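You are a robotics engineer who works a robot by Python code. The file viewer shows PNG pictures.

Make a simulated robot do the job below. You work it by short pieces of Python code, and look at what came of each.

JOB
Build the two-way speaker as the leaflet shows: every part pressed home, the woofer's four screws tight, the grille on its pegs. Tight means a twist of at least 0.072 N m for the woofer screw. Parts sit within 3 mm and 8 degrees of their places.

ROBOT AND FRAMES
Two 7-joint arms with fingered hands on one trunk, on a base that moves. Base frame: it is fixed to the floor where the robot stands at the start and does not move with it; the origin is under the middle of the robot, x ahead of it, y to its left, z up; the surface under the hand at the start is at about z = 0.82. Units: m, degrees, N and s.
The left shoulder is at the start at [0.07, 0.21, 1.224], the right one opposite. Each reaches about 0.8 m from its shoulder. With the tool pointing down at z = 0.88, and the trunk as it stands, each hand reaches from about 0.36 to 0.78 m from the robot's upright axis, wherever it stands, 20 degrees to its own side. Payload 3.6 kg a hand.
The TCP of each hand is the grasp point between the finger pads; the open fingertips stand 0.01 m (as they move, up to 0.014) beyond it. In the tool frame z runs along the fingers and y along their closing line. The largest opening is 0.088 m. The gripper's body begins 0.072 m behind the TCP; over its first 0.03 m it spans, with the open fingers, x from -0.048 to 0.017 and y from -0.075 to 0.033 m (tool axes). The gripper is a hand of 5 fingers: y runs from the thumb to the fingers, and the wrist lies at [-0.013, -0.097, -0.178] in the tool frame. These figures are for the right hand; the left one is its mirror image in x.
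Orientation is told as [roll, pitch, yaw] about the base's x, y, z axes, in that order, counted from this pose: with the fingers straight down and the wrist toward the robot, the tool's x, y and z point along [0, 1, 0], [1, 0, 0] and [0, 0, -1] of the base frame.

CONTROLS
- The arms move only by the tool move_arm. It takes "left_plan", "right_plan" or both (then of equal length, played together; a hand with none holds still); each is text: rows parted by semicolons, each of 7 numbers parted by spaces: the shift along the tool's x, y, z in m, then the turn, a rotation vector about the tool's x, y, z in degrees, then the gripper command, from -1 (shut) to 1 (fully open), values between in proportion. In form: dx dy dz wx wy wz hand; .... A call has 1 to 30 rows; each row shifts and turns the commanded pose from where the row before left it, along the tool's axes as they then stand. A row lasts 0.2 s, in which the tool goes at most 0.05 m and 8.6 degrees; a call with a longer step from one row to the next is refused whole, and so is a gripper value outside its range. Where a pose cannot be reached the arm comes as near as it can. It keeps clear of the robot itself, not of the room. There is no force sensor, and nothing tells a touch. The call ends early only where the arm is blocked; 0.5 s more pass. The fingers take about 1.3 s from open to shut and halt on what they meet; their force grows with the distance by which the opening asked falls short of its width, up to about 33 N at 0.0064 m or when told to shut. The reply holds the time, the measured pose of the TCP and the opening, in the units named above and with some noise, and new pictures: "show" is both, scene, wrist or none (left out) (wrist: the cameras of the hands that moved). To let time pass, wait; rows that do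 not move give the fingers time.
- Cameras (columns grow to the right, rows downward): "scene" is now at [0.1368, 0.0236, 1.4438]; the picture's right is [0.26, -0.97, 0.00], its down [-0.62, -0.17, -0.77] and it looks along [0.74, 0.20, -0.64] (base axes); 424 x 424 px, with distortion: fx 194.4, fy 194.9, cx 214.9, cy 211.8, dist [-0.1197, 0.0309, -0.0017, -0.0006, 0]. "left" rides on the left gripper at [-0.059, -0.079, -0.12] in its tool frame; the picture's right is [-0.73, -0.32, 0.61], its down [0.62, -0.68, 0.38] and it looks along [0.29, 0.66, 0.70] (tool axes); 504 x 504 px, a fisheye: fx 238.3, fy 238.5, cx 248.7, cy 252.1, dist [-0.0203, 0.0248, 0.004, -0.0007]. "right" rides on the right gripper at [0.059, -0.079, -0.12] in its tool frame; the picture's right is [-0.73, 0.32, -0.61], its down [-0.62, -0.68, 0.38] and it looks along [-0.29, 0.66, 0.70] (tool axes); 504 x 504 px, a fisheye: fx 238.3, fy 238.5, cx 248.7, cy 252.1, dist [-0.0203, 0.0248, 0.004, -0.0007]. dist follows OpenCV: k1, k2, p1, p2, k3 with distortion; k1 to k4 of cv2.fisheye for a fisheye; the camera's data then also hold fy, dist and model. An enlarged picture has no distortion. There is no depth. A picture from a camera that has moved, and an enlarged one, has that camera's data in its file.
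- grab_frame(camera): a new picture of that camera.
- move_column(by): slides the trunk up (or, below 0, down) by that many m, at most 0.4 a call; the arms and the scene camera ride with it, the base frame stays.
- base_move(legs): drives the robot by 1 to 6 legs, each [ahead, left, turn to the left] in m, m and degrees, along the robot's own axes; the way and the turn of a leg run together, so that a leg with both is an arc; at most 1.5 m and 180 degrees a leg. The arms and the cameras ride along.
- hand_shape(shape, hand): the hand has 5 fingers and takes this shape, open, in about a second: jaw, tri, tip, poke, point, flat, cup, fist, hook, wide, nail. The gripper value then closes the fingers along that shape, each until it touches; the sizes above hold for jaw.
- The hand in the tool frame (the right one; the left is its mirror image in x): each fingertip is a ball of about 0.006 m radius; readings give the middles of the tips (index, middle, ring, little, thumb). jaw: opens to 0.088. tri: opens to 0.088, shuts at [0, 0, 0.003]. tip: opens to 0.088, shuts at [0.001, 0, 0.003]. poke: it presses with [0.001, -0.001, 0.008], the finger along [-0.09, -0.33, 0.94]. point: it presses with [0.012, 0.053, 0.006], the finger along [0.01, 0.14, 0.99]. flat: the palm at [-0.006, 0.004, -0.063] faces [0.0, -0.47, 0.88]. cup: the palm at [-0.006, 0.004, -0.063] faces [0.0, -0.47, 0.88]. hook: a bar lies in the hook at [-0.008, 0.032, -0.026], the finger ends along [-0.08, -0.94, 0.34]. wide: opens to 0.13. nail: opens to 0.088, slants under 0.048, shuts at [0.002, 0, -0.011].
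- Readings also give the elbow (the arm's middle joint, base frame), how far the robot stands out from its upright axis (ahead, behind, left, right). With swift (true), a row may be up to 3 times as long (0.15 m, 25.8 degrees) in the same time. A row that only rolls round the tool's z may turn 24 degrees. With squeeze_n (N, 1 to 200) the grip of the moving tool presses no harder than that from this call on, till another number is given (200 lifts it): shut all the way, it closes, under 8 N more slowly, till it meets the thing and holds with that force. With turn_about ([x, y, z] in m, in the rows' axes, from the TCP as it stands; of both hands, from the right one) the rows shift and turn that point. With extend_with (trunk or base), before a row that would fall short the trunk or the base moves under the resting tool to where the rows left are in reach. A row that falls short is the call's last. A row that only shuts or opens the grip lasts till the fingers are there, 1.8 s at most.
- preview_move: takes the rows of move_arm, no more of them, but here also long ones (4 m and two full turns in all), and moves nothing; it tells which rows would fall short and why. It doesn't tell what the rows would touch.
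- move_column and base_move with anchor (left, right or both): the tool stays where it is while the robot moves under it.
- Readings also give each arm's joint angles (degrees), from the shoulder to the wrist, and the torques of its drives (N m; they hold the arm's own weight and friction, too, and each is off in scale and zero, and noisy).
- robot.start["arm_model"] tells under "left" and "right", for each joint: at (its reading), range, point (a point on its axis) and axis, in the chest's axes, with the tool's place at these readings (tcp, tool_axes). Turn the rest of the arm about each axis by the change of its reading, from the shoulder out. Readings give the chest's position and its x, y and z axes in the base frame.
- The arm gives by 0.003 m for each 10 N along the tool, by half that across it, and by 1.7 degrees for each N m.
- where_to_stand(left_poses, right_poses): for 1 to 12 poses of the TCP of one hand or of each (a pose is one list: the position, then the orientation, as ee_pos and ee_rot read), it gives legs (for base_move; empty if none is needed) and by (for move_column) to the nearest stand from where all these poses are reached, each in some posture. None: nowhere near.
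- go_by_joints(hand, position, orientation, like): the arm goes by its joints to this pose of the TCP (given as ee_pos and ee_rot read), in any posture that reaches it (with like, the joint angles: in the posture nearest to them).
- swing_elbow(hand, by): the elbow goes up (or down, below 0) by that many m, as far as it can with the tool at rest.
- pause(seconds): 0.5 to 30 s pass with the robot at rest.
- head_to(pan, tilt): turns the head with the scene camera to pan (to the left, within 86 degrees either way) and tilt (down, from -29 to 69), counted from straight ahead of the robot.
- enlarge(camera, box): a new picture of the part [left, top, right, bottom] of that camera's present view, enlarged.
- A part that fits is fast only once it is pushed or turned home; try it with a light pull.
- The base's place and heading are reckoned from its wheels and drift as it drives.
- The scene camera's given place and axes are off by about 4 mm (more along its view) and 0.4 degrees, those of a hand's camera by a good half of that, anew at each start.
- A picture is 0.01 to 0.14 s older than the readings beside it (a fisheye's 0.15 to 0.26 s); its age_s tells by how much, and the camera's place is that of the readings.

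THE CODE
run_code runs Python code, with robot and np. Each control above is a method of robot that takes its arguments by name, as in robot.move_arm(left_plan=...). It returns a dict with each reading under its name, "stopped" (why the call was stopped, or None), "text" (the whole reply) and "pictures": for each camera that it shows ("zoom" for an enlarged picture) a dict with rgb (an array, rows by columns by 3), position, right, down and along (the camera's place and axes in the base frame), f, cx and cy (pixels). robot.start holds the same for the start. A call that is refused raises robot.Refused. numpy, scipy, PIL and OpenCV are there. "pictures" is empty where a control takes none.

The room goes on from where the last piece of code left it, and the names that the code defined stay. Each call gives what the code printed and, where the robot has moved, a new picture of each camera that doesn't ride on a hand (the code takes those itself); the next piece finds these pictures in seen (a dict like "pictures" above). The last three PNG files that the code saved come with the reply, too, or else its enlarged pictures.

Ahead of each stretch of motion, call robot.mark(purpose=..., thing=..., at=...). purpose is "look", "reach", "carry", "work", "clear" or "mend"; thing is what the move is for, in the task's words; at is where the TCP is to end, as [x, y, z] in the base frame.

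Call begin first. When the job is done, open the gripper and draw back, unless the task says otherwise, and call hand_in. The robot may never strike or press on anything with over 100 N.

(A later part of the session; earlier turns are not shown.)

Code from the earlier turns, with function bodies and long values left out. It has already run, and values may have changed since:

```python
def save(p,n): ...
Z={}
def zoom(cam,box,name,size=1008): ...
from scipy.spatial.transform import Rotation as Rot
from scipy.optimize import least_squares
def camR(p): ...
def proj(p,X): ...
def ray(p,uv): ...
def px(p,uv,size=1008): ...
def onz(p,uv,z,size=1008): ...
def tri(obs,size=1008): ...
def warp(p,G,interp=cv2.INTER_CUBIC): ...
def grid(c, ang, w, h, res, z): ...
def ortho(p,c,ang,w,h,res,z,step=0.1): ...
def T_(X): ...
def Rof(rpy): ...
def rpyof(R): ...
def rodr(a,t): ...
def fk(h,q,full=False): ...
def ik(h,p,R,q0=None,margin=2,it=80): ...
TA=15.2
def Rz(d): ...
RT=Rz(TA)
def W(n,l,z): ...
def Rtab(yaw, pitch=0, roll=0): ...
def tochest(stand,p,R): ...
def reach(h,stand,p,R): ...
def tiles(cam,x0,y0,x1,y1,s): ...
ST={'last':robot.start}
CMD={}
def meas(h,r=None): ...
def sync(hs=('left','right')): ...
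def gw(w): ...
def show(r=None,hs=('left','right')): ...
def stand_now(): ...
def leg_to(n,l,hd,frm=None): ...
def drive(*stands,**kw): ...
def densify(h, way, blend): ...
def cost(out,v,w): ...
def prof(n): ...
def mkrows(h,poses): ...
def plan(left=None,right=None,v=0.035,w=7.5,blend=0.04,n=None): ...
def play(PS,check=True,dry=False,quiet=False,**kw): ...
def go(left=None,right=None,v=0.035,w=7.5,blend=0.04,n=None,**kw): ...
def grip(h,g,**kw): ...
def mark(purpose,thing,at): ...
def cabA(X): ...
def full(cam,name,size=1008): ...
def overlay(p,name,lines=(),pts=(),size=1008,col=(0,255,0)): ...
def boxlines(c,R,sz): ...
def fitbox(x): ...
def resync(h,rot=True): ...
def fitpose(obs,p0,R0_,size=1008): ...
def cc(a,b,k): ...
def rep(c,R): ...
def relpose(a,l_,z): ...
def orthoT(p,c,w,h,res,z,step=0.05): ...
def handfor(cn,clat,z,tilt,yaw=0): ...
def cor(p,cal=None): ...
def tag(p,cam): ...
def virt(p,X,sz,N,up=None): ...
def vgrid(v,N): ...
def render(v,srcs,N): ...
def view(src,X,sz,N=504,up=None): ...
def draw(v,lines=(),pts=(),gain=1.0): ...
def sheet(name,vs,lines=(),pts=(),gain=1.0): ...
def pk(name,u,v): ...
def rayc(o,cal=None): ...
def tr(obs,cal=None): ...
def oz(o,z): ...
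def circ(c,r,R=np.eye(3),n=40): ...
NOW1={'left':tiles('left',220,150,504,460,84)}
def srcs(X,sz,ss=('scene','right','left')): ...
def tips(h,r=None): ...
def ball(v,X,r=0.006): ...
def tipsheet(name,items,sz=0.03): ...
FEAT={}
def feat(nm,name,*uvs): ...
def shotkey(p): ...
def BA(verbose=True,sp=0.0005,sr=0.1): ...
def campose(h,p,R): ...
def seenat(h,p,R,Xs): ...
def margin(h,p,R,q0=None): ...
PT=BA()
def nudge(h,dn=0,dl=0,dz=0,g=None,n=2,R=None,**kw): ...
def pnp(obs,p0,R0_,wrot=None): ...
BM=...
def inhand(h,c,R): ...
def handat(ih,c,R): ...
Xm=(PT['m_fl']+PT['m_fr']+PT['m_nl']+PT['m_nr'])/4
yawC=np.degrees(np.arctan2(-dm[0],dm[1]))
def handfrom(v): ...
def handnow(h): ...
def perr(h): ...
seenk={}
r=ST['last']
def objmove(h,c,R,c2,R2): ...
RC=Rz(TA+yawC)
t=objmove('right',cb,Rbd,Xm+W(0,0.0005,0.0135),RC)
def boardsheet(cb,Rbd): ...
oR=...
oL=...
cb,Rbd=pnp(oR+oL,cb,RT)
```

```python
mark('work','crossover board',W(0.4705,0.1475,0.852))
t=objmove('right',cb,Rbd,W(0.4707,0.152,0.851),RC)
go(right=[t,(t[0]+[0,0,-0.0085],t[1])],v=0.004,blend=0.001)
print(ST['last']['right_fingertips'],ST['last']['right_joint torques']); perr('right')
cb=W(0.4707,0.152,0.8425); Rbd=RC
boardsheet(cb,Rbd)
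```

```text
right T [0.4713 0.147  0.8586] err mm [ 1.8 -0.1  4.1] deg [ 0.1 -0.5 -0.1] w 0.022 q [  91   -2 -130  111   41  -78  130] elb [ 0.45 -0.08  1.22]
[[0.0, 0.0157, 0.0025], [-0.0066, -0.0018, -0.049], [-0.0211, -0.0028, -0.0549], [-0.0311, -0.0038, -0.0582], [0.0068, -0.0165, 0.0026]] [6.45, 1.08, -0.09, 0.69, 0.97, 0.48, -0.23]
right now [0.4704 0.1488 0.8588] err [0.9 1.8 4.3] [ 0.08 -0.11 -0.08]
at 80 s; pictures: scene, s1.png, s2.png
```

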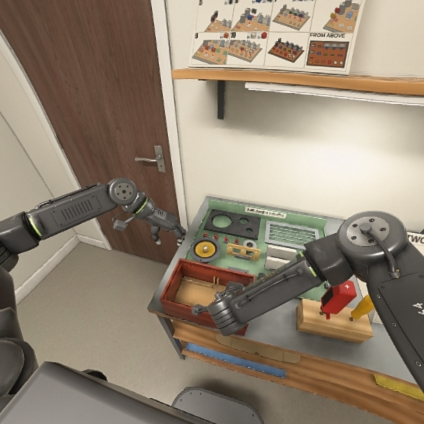

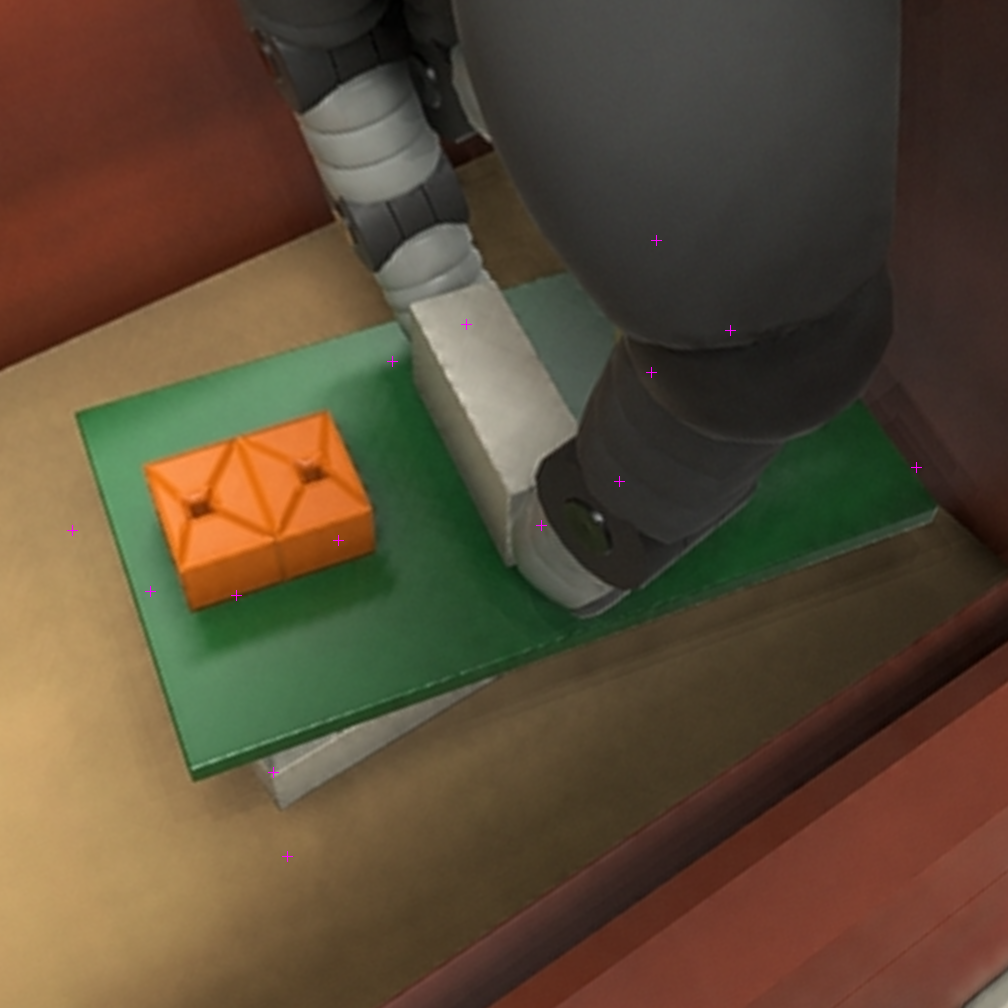

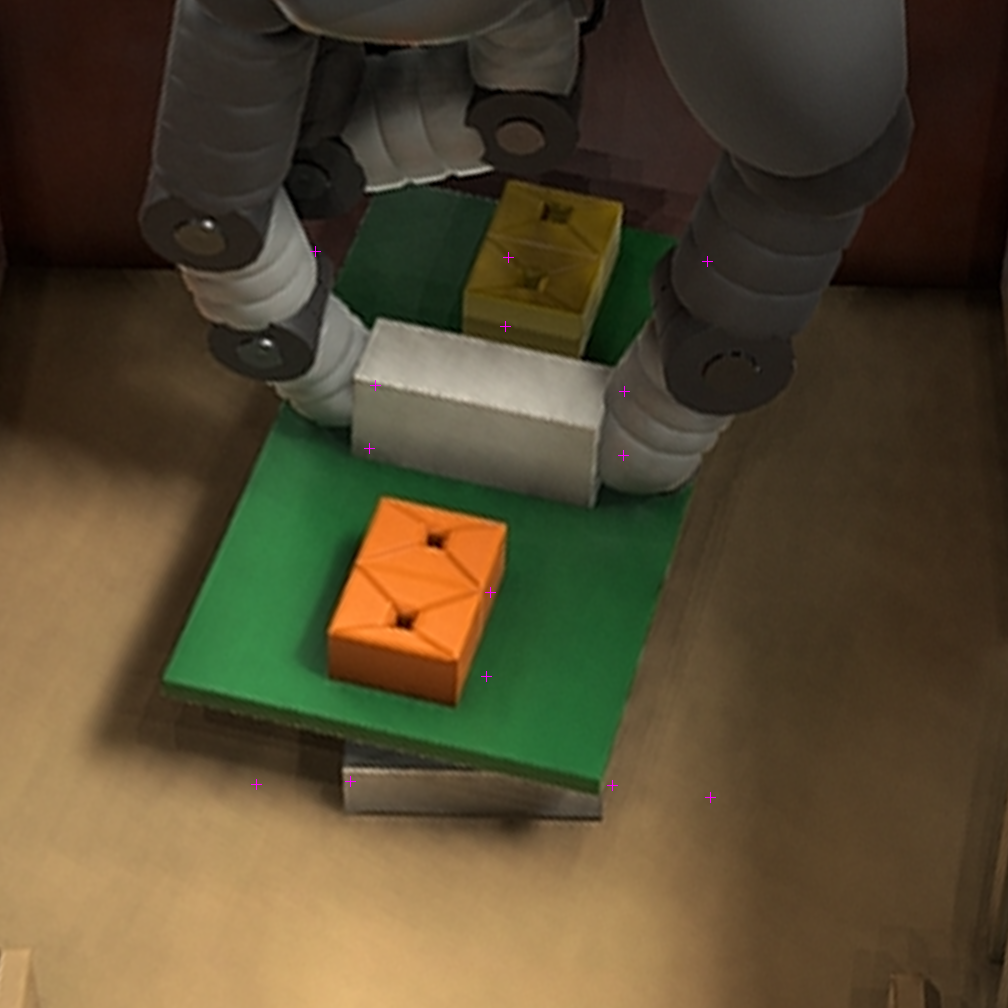

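```python
oR=[(pk('s1',*uv),BM[k]) for uv,k in [((76,412),'fl'),((193,769),'nl'),((937,508),'nr'),((199,507),'ol'),((311,471),'orr'),((411,305),'wfl'),((492,279),'wfr'),((512,494),'wnl')]]
oL=[(pk('s2',*uv),BM[k]) for uv,k in [((163,679),'fl'),((600,779),'nl'),((405,621),'ol'),((436,540),'orr'),((532,281),'yl'),((556,213),'yr'),((354,375),'wfl'),((378,319),'wfr'),((598,427),'wnl')]]
pnp(oR,cb,RT); pnp(oL,cb,RT); cb,Rbd=pnp(oR+oL,cb,RT)
print(T_(oz(pk('s2',343,767),0.839)),'bottom corner by right',T_(oz(pk('s1',281,808),0.8303)),'by left',T_(oz(pk('s2',601,820),0.8303)))
sheet('s3',[view('left',W(0.47,0.11,0.9),0.2,1008)],gain=1.5)
full('scene','b3');
```

```text
pose [0.4718 0.1517 0.848 ] rpy [  0.45  -2.25 -11.89] res [0.2  0.27 0.14 0.25 0.29 0.32 0.26 0.21]
pose [0.4727 0.1477 0.8461] rpy [ -0.77  -2.2  -12.1 ] res [0.31 0.15 0.18 0.19 0.07 0.16 0.15 0.41 0.12]
pose [0.4722 0.1511 0.8485] rpy [  0.14  -2.4  -11.93] res [0.61 0.53 0.88 0.93 0.85 1.08 0.98 0.78 0.87 1.1  0.51 0.5  0.81 1.01 0.6  0.29 0.87]
[0.4857 0.1886 0.839 ] bottom corner by right [0.4573 0.1899 0.8303] by left [0.4578 0.1876 0.8303]
at 80 s; pictures: s3.png, b3.png
```

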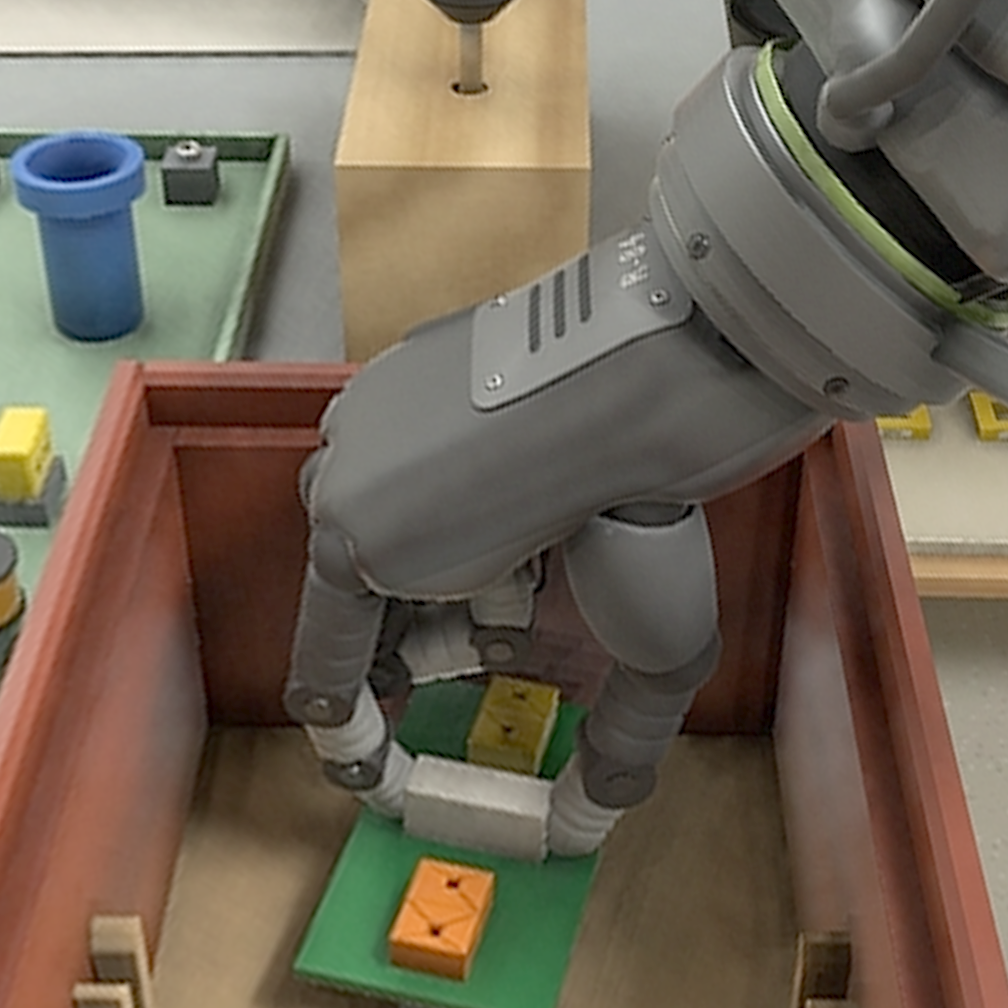

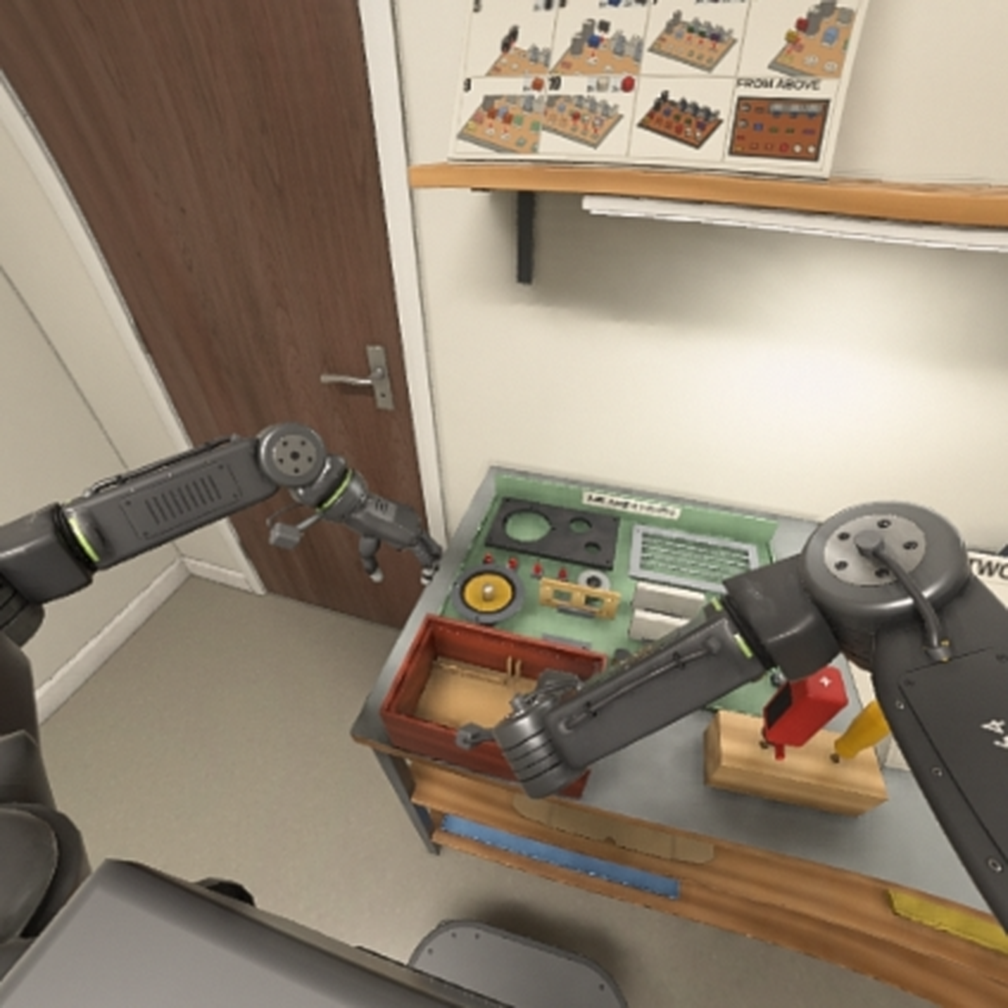

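```python
mark('mend','crossover board',W(0.4705,0.1475,0.862))
nudge('right',0,0,0.0085,n=3,squeeze_n=6)
r=robot.pause(seconds=0.6); ST['last']=r
print(ST['last']['right_fingertips'],ST['last']['right_joint torques'],r['right_width']); perr('right')
cb=cb+[0,0,0.003]
boardsheet(cb,Rbd)
```

```text
right T [0.47   0.1467 0.8626] err mm [ 0.5 -0.3 -0.4] deg [-0.1 -0.2 -0.1] w 0.0251 q [  92   -1 -130  111   41  -78  130] elb [ 0.44 -0.07  1.22]
[[0.0018, 0.0169, 0.0026], [-0.0066, -0.0018, -0.049], [-0.0211, -0.0028, -0.0549], [-0.0311, -0.0038, -0.0582], [-0.0008, -0.0188, 0.0026]] [11.6, 0.37, 4.21, -0.03, -0.37, -0.42, -0.02] 0.0251
right now [0.4708 0.1484 0.8603] err [ 1.3  1.4 -2.7] [-0.19  0.09 -0.  ]
at 82 s; pictures: scene, s1.png, s2.png
```

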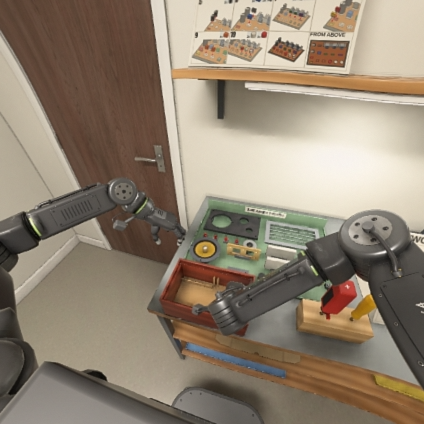

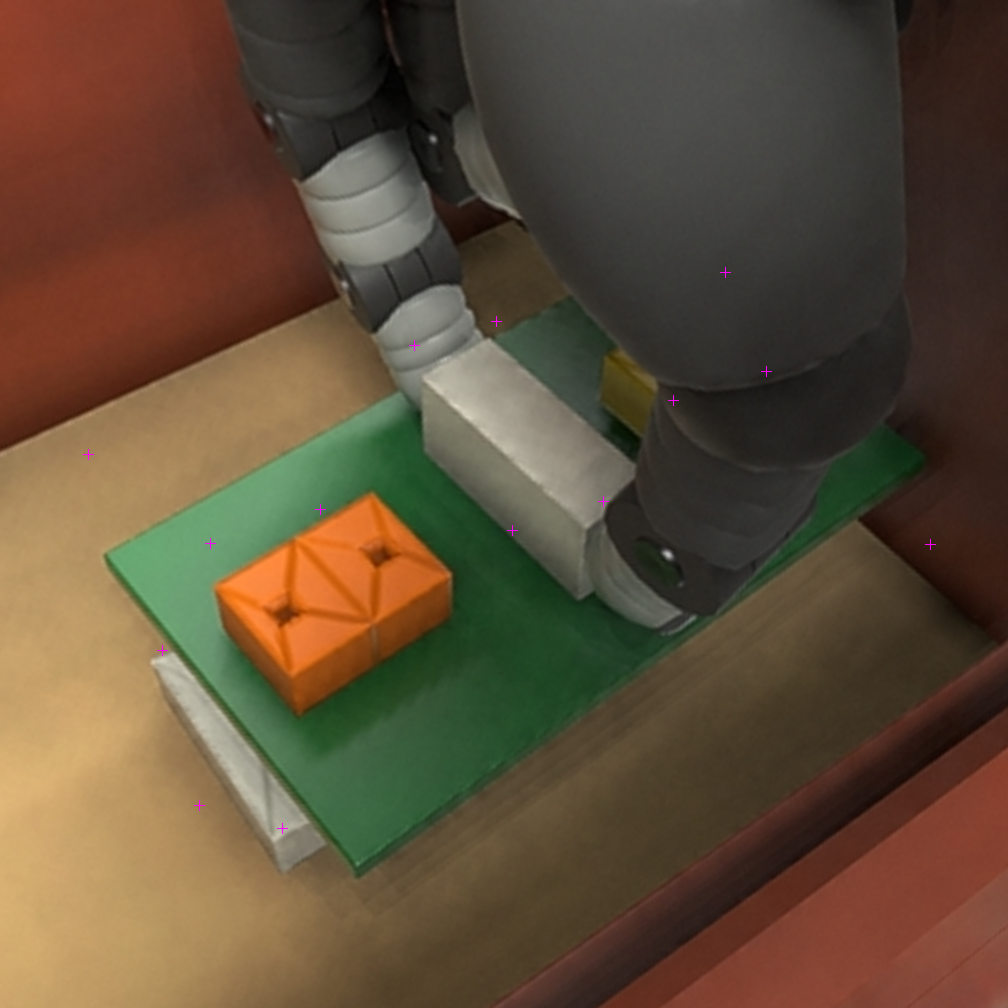

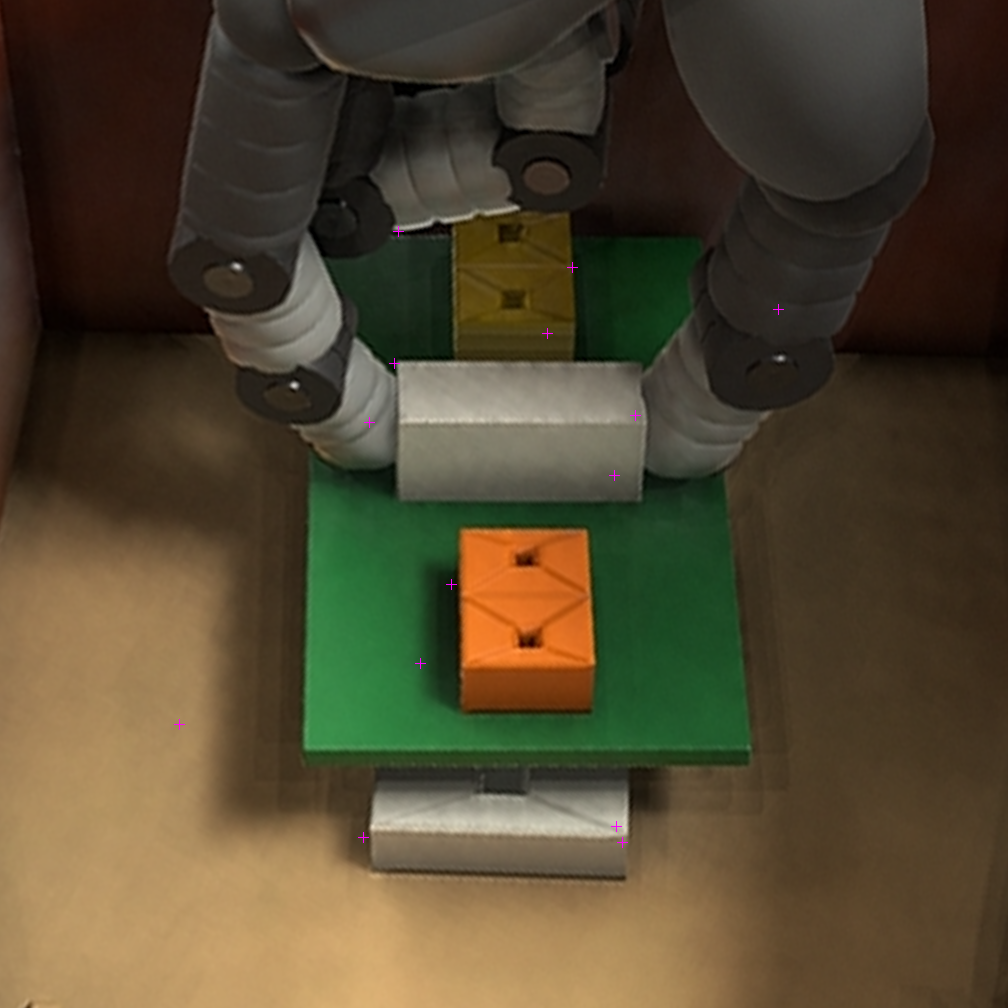

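```python
def pnps(obs,p0,R0_):
    def f(x):
        R=Rot.from_rotvec(x[3:6]).as_matrix()@R0_; out=[]
        for o,pt in obs:
            c,d=rayc(o); v=x[:3]+R@(np.array(pt,float)*x[6])-c; out.append((v-d*(v@d))*1000)
        return np.concatenate(out)
    s=least_squares(f,np.r_[p0,0,0,0,1],x_scale=[.001]*3+[.01]*4); R=Rot.from_rotvec(s.x[3:6]).as_matrix()@R0_
    print('pose',T_(s.x[:3]),'rpy',Rot.from_matrix(RT.T@R).as_euler('xyz',degrees=True).round(2),'scale',s.x[6].round(4),'res',np.linalg.norm(s.fun.reshape(-1,3),axis=1).round(2))
    return s.x[:3],R
oR=[(pk('s1',*uv),BM[k]) for uv,k in [((105,557),'fl'),((358,865),'nl'),((925,457),'nr'),((285,611),'ol'),((378,553),'orr'),((422,376),'wfl'),((486,337),'wfr'),((585,525),'wnl')]]
oL=[(pk('s2',*uv),BM[k]) for uv,k in [((304,749),'fl'),((750,750),'nl'),((701,238),'nr'),((528,639),'ol'),((525,557),'orr'),((514,299),'yl'),((512,232),'yr'),((399,421),'wfl'),((398,362),'wfr'),((646,423),'wnl')]]
pnp(oR,cb,RT); pnp(oL,cb,RT); cb,Rbd=pnps(oR+oL,cb,RT)
mR=[pk('s1',151,661),pk('s1',277,838)]; mL=[pk('s2',370,829),pk('s2',627,832)]
for a,b in zip(mR,mL): X,e=tr([a,b]); print('mount',T_(X),e,T_(oz(a,0.839)),T_(oz(b,0.839)))
```

```text
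pose [0.4715 0.1477 0.8487] rpy [ 0.47 -0.75  4.71] res [0.1  0.15 0.04 0.11 0.27 0.37 0.2  0.06]
pose [0.4704 0.1427 0.8482] rpy [-0.83 -1.67  4.29] res [0.14 0.13 0.25 0.04 0.09 0.27 0.3  0.13 0.34 0.17]
pose [0.4698 0.1486 0.8529] rpy [-0.86 -1.65  4.46] scale 0.9781 res [1.03 0.48 1.69 0.85 1.05 1.32 1.47 0.77 1.06 0.78 0.57 0.82 0.92 1.13 1.16 0.8  0.64 0.71]
mount [0.4835 0.1916 0.8408] [0.9 0.9] [0.4839 0.192  0.839 ] [0.4842 0.1893 0.839 ]
mount [0.4557 0.1908 0.8412] [0.8 0.8] [0.4561 0.1909 0.839 ] [0.4562 0.1883 0.839 ]
at 82 s; pictures: none, as the robot has not moved
```

```python
mark('work','crossover board',W(0.4705,0.152,0.852))
Rbd=Rz(TA)@Rot.from_euler('xyz',[-0.3,-1.2,4.5],degrees=True).as_matrix()
cb=W(0.4702,0.1480,0.851)
t=objmove('right',cb,Rbd,cb+W(0.0,0.0045,-0.0003),RC)
go(right=[t],v=0.004,w=2)
print(ST['last']['right_fingertips'],ST['last']['right_joint torques']); perr('right')
cb=W(0.4702,0.1525,0.8505); Rbd=RC
boardsheet(cb,Rbd)
```

```text
right T [0.4711 0.1517 0.8629] err mm [1.3 0.3 0.2] deg [-0.2  0.   0.2] w 0.0258 q [  89   -1 -126  109   44  -80  129] elb [ 0.44 -0.07  1.21]
[[-0.0008, 0.0166, 0.003], [-0.0066, -0.0018, -0.049], [-0.0211, -0.0028, -0.0549], [-0.0311, -0.0038, -0.0582], [0.0, -0.019, 0.0022]] [11.34, 0.33, 4.05, -0.27, -0.45, -0.29, -0.05]
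right now [0.4709 0.1529 0.8615] err [ 1.2  1.5 -1.2] [-0.36  0.23  0.24]
at 83 s; pictures: scene, s1.png, s2.png
```

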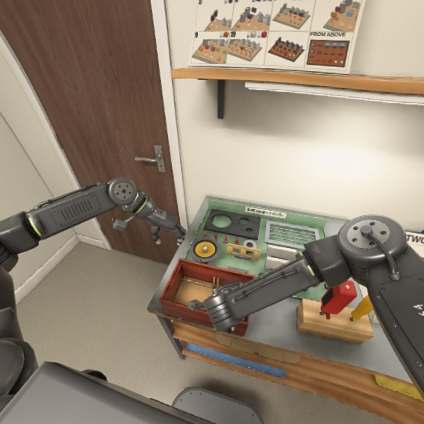

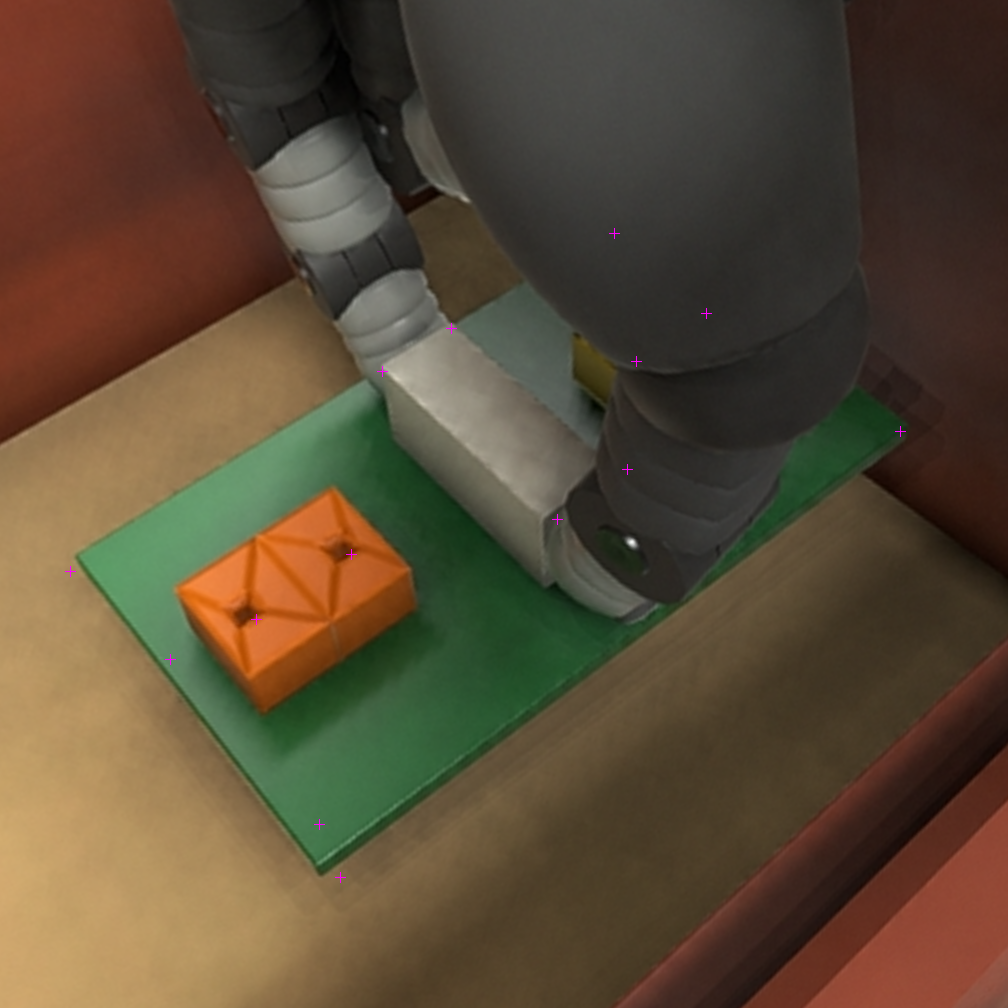

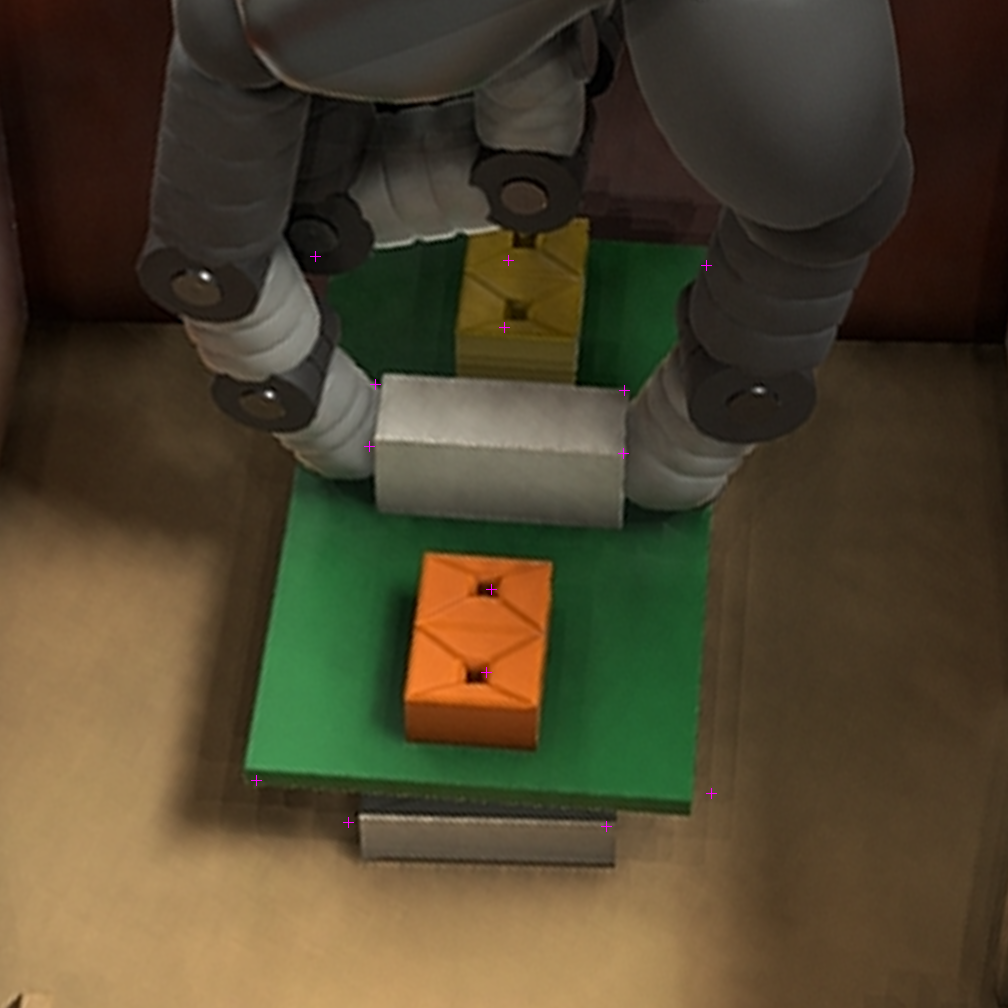

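```python
BM={k:tuple(np.array(v)*0.988) for k,v in BM.items()}
oR=[(pk('s1',*uv),BM[k]) for uv,k in [((76,555),'fl'),((320,863),'nl'),((907,428),'nr'),((244,613),'ol'),((341,549),'orr'),((383,363),'wfl'),((451,326),'wfr'),((544,514),'wnl')]]
oL=[(pk('s2',*uv),BM[k]) for uv,k in [((245,768),'fl'),((691,799),'nl'),((475,674),'ol'),((487,589),'orr'),((516,311),'yl'),((525,240),'yr'),((376,440),'wfl'),((382,375),'wfr'),((626,452),'wnl'),((627,388),'wnr')]]
cR,RR_=pnp(oR,cb,RT); cL,RL_=pnp(oL,cb,RT); cb,Rbd=pnp(oR+oL,cb,RT)
print([T_(oz(pk('s2',*uv),0.839)) for uv in [(360,814),(616,818)]])
for c_,R_ in [(cR,RR_),(cL,RL_),(cb,Rbd)]: print('pins',T_(c_+R_@[0,0.03,-0.0095]),T_(c_+R_@[0,-0.03,-0.0095]))
```

```text
pose [0.4704 0.1526 0.8516] rpy [-2.5   0.62 -2.41] res [0.28 0.21 0.09 0.44 0.22 0.32 0.4  0.23]
pose [0.4699 0.1506 0.8507] rpy [-4.12 -0.26 -2.3 ] res [0.35 0.14 0.09 0.23 0.19 0.06 0.37 0.29 0.39 0.15]
pose [0.4698 0.1529 0.8527] rpy [-2.97  0.07 -2.4 ] res [0.28 0.55 0.5  0.28 0.18 0.23 0.71 0.35 0.25 0.21 0.16 0.32 0.44 0.45 0.52 0.21 0.31 0.2 ]
[array([0.4836, 0.1893, 0.839 ]), array([0.4557, 0.1886, 0.839 ])]
pins [0.4715 0.1821 0.8408] [0.469  0.1222 0.8435]
pins [0.4711 0.1798 0.8391] [0.4687 0.12   0.8434]
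pins [0.471  0.1824 0.8417] [0.4685 0.1225 0.8448]
at 83 s; pictures: none, as the robot has not moved
```

```python
cb=W(0.4700,0.1523,0.8517)
Rt_=Rz(TA+0.8)@Rot.from_euler('x',-0.5,degrees=True).as_matrix()
t=objmove('right',cb,Rbd,W(0.4700,0.1521,0.851),Rt_)
go(right=[t,(t[0]+[0,0,-0.0055],t[1])],v=0.002,w=1.5,blend=0.0005)
print(ST['last']['right_fingertips'],ST['last']['right_joint torques']); perr('right')
cb=W(0.4700,0.1521,0.8455); Rbd=RC
boardsheet(cb,Rbd)
```

```text
right T [0.4705 0.152  0.8585] err mm [0.8 1.1 2. ] deg [-0.  -0.2 -0.3] w 0.0267 q [  89    1 -128  110   39  -78  129] elb [ 0.45 -0.09  1.2 ]
[[-0.0008, 0.0166, 0.003], [-0.0066, -0.0018, -0.049], [-0.0211, -0.0028, -0.0549], [-0.0311, -0.0038, -0.0582], [0.0, -0.019, 0.0022]] [9.86, 0.68, 2.72, -0.14, -0.19, -0.22, -0.01]
right now [0.4709 0.1532 0.8573] err [1.2 2.3 0.8] [-0.16 -0.11 -0.2 ]
at 84 s; pictures: scene, s1.png, s2.png
```

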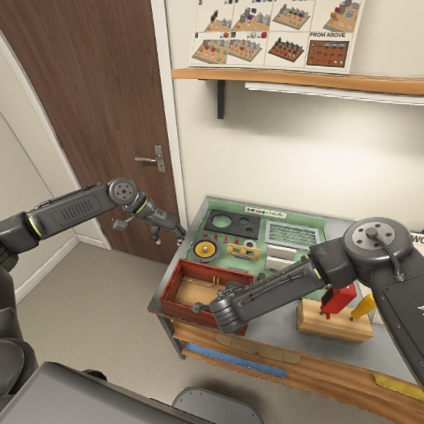

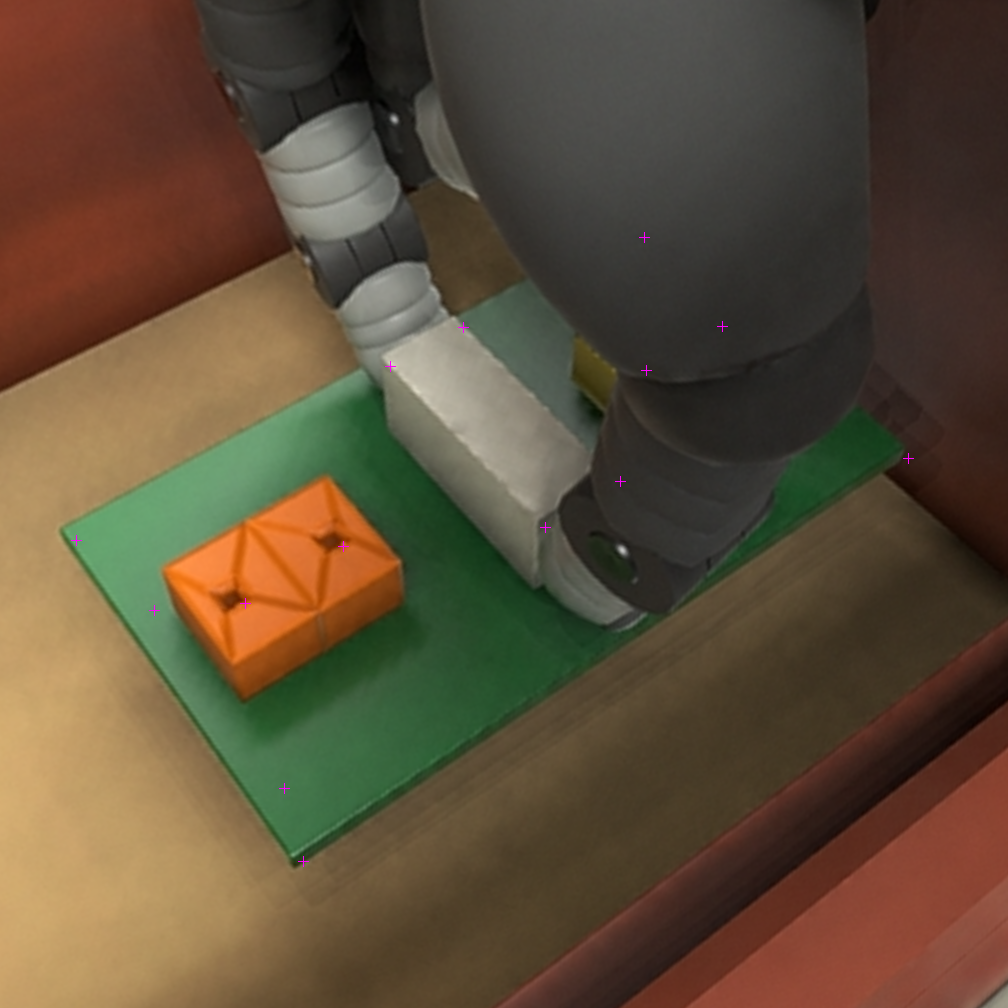

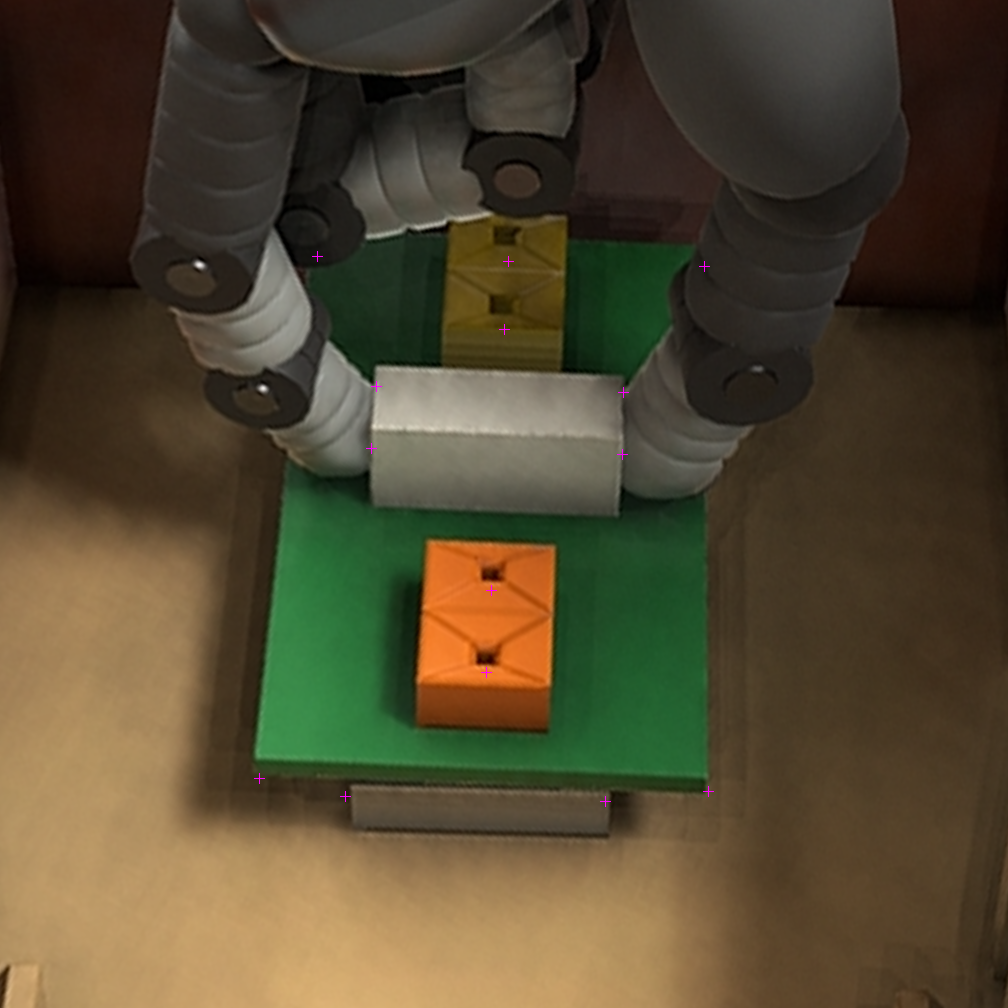

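```python
oR=[(pk('s1',*uv),BM[k]) for uv,k in [((61,531),'fl'),((293,857),'nl'),((903,447),'nr'),((232,599),'ol'),((330,540),'orr'),((383,356),'wfl'),((455,316),'wfr'),((539,516),'wnl')]]
oL=[(pk('s2',*uv),BM[k]) for uv,k in [((255,760),'fl'),((707,775),'nl'),((487,656),'ol'),((492,573),'orr'),((502,303),'yl'),((507,235),'yr'),((372,430),'wfl'),((376,366),'wfr'),((621,437),'wnl'),((622,375),'wnr')]]
cR,RR_=pnp(oR,cb,RT); cL,RL_=pnp(oL,cb,RT); cb,Rbd=pnp(oR+oL,cb,RT)
print([T_(oz(pk('s2',*uv),0.8303)) for uv in [(353,829),(608,836)]])
for c_,R_ in [(cR,RR_),(cL,RL_),(cb,Rbd)]: print('pins',T_(c_+R_@[0,0.03,-0.0095]),T_(c_+R_@[0,-0.03,-0.0095]))
sheet('s3',[view('right',W(0.475,0.205,0.84),0.2,1008)],gain=1.3)
sheet('s4',[view(NOW1['left'],PT['m_h1'],0.015),view(NOW1['left'],PT['m_h2'],0.015),view('left',W(0.602,0.18,0.831),0.03),view('scene',W(0.602,0.15,0.831),0.1)],gain=1.5)
```

```text
pose [0.4702 0.1532 0.8479] rpy [-0.03 -0.7   0.87] res [0.15 0.11 0.14 0.31 0.33 0.3  0.12 0.3 ]
pose [0.4704 0.1502 0.8472] rpy [-1.72 -0.91  0.7 ] res [0.39 0.23 0.11 0.2  0.29 0.1  0.26 0.17 0.05 0.22]
pose [0.47   0.153  0.8491] rpy [-0.59 -0.97  0.78] res [0.45 0.23 1.02 0.75 0.8  0.88 0.87 0.26 0.63 0.74 0.38 0.31 0.97 0.86 0.14 0.27 0.51 0.41]
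[array([0.4844, 0.1879, 0.8303]), array([0.4563, 0.1876, 0.8303])]
pins [0.4699 0.1832 0.8383] [0.4708 0.1232 0.8384]
pins [0.4702 0.1799 0.8368] [0.4709 0.12   0.8386]
pins [0.4698 0.1829 0.8393] [0.4706 0.1229 0.8399]
at 84 s; pictures: s3.png, s4.png
```

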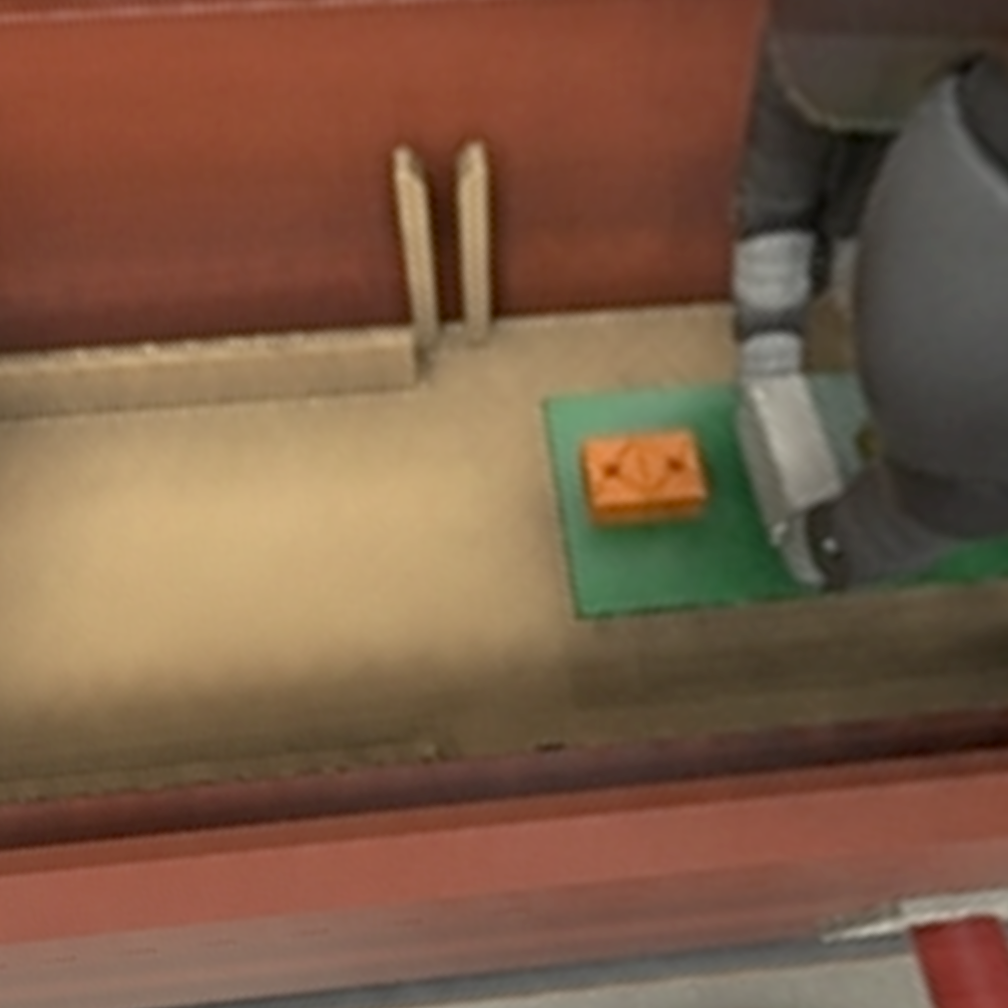

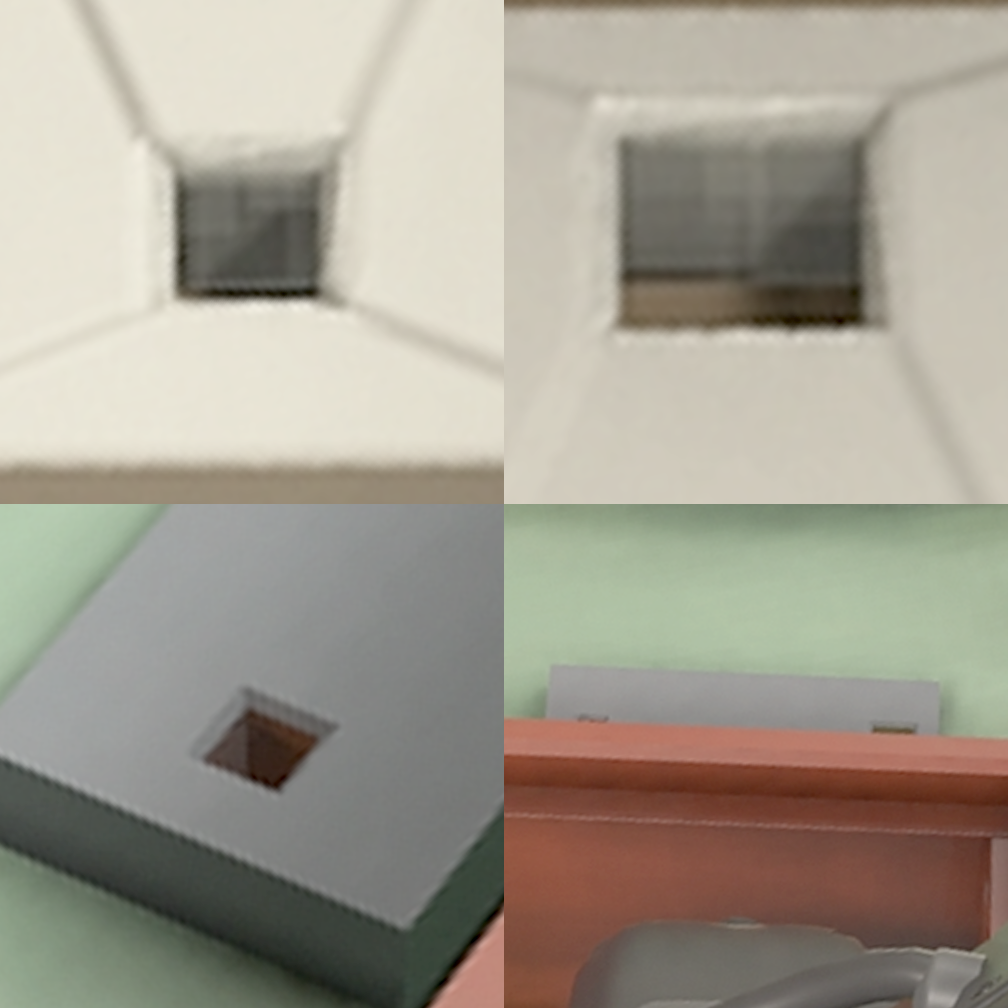

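```python
nudge('right',0.0003,-0.0003,-0.0065,n=5)
print(ST['last']['right_fingertips'],ST['last']['right_joint torques']); perr('right')
cb=W(0.4702,0.1525,0.8415); Rbd=RC
boardsheet(cb,Rbd)
```

```text
right T [0.4713 0.1529 0.8544] err mm [1.3 2.3 4.4] deg [ 0.1 -0.3 -0.2] w 0.0276 q [  88    1 -128  110   38  -77  129] elb [ 0.44 -0.09  1.2 ]
[[-0.0003, 0.0173, 0.0024], [-0.0066, -0.0018, -0.049], [-0.0211, -0.0028, -0.0549], [-0.0311, -0.0038, -0.0582], [0.0001, -0.0206, 0.0022]] [7.1, 1.5, 0.33, -0.04, 0.56, -0.1, -0.14]
right now [0.47   0.1534 0.8536] err [-0.   2.9  3.5] [-0.03 -0.12 -0.22]
at 86 s; pictures: scene, s1.png, s2.png
```

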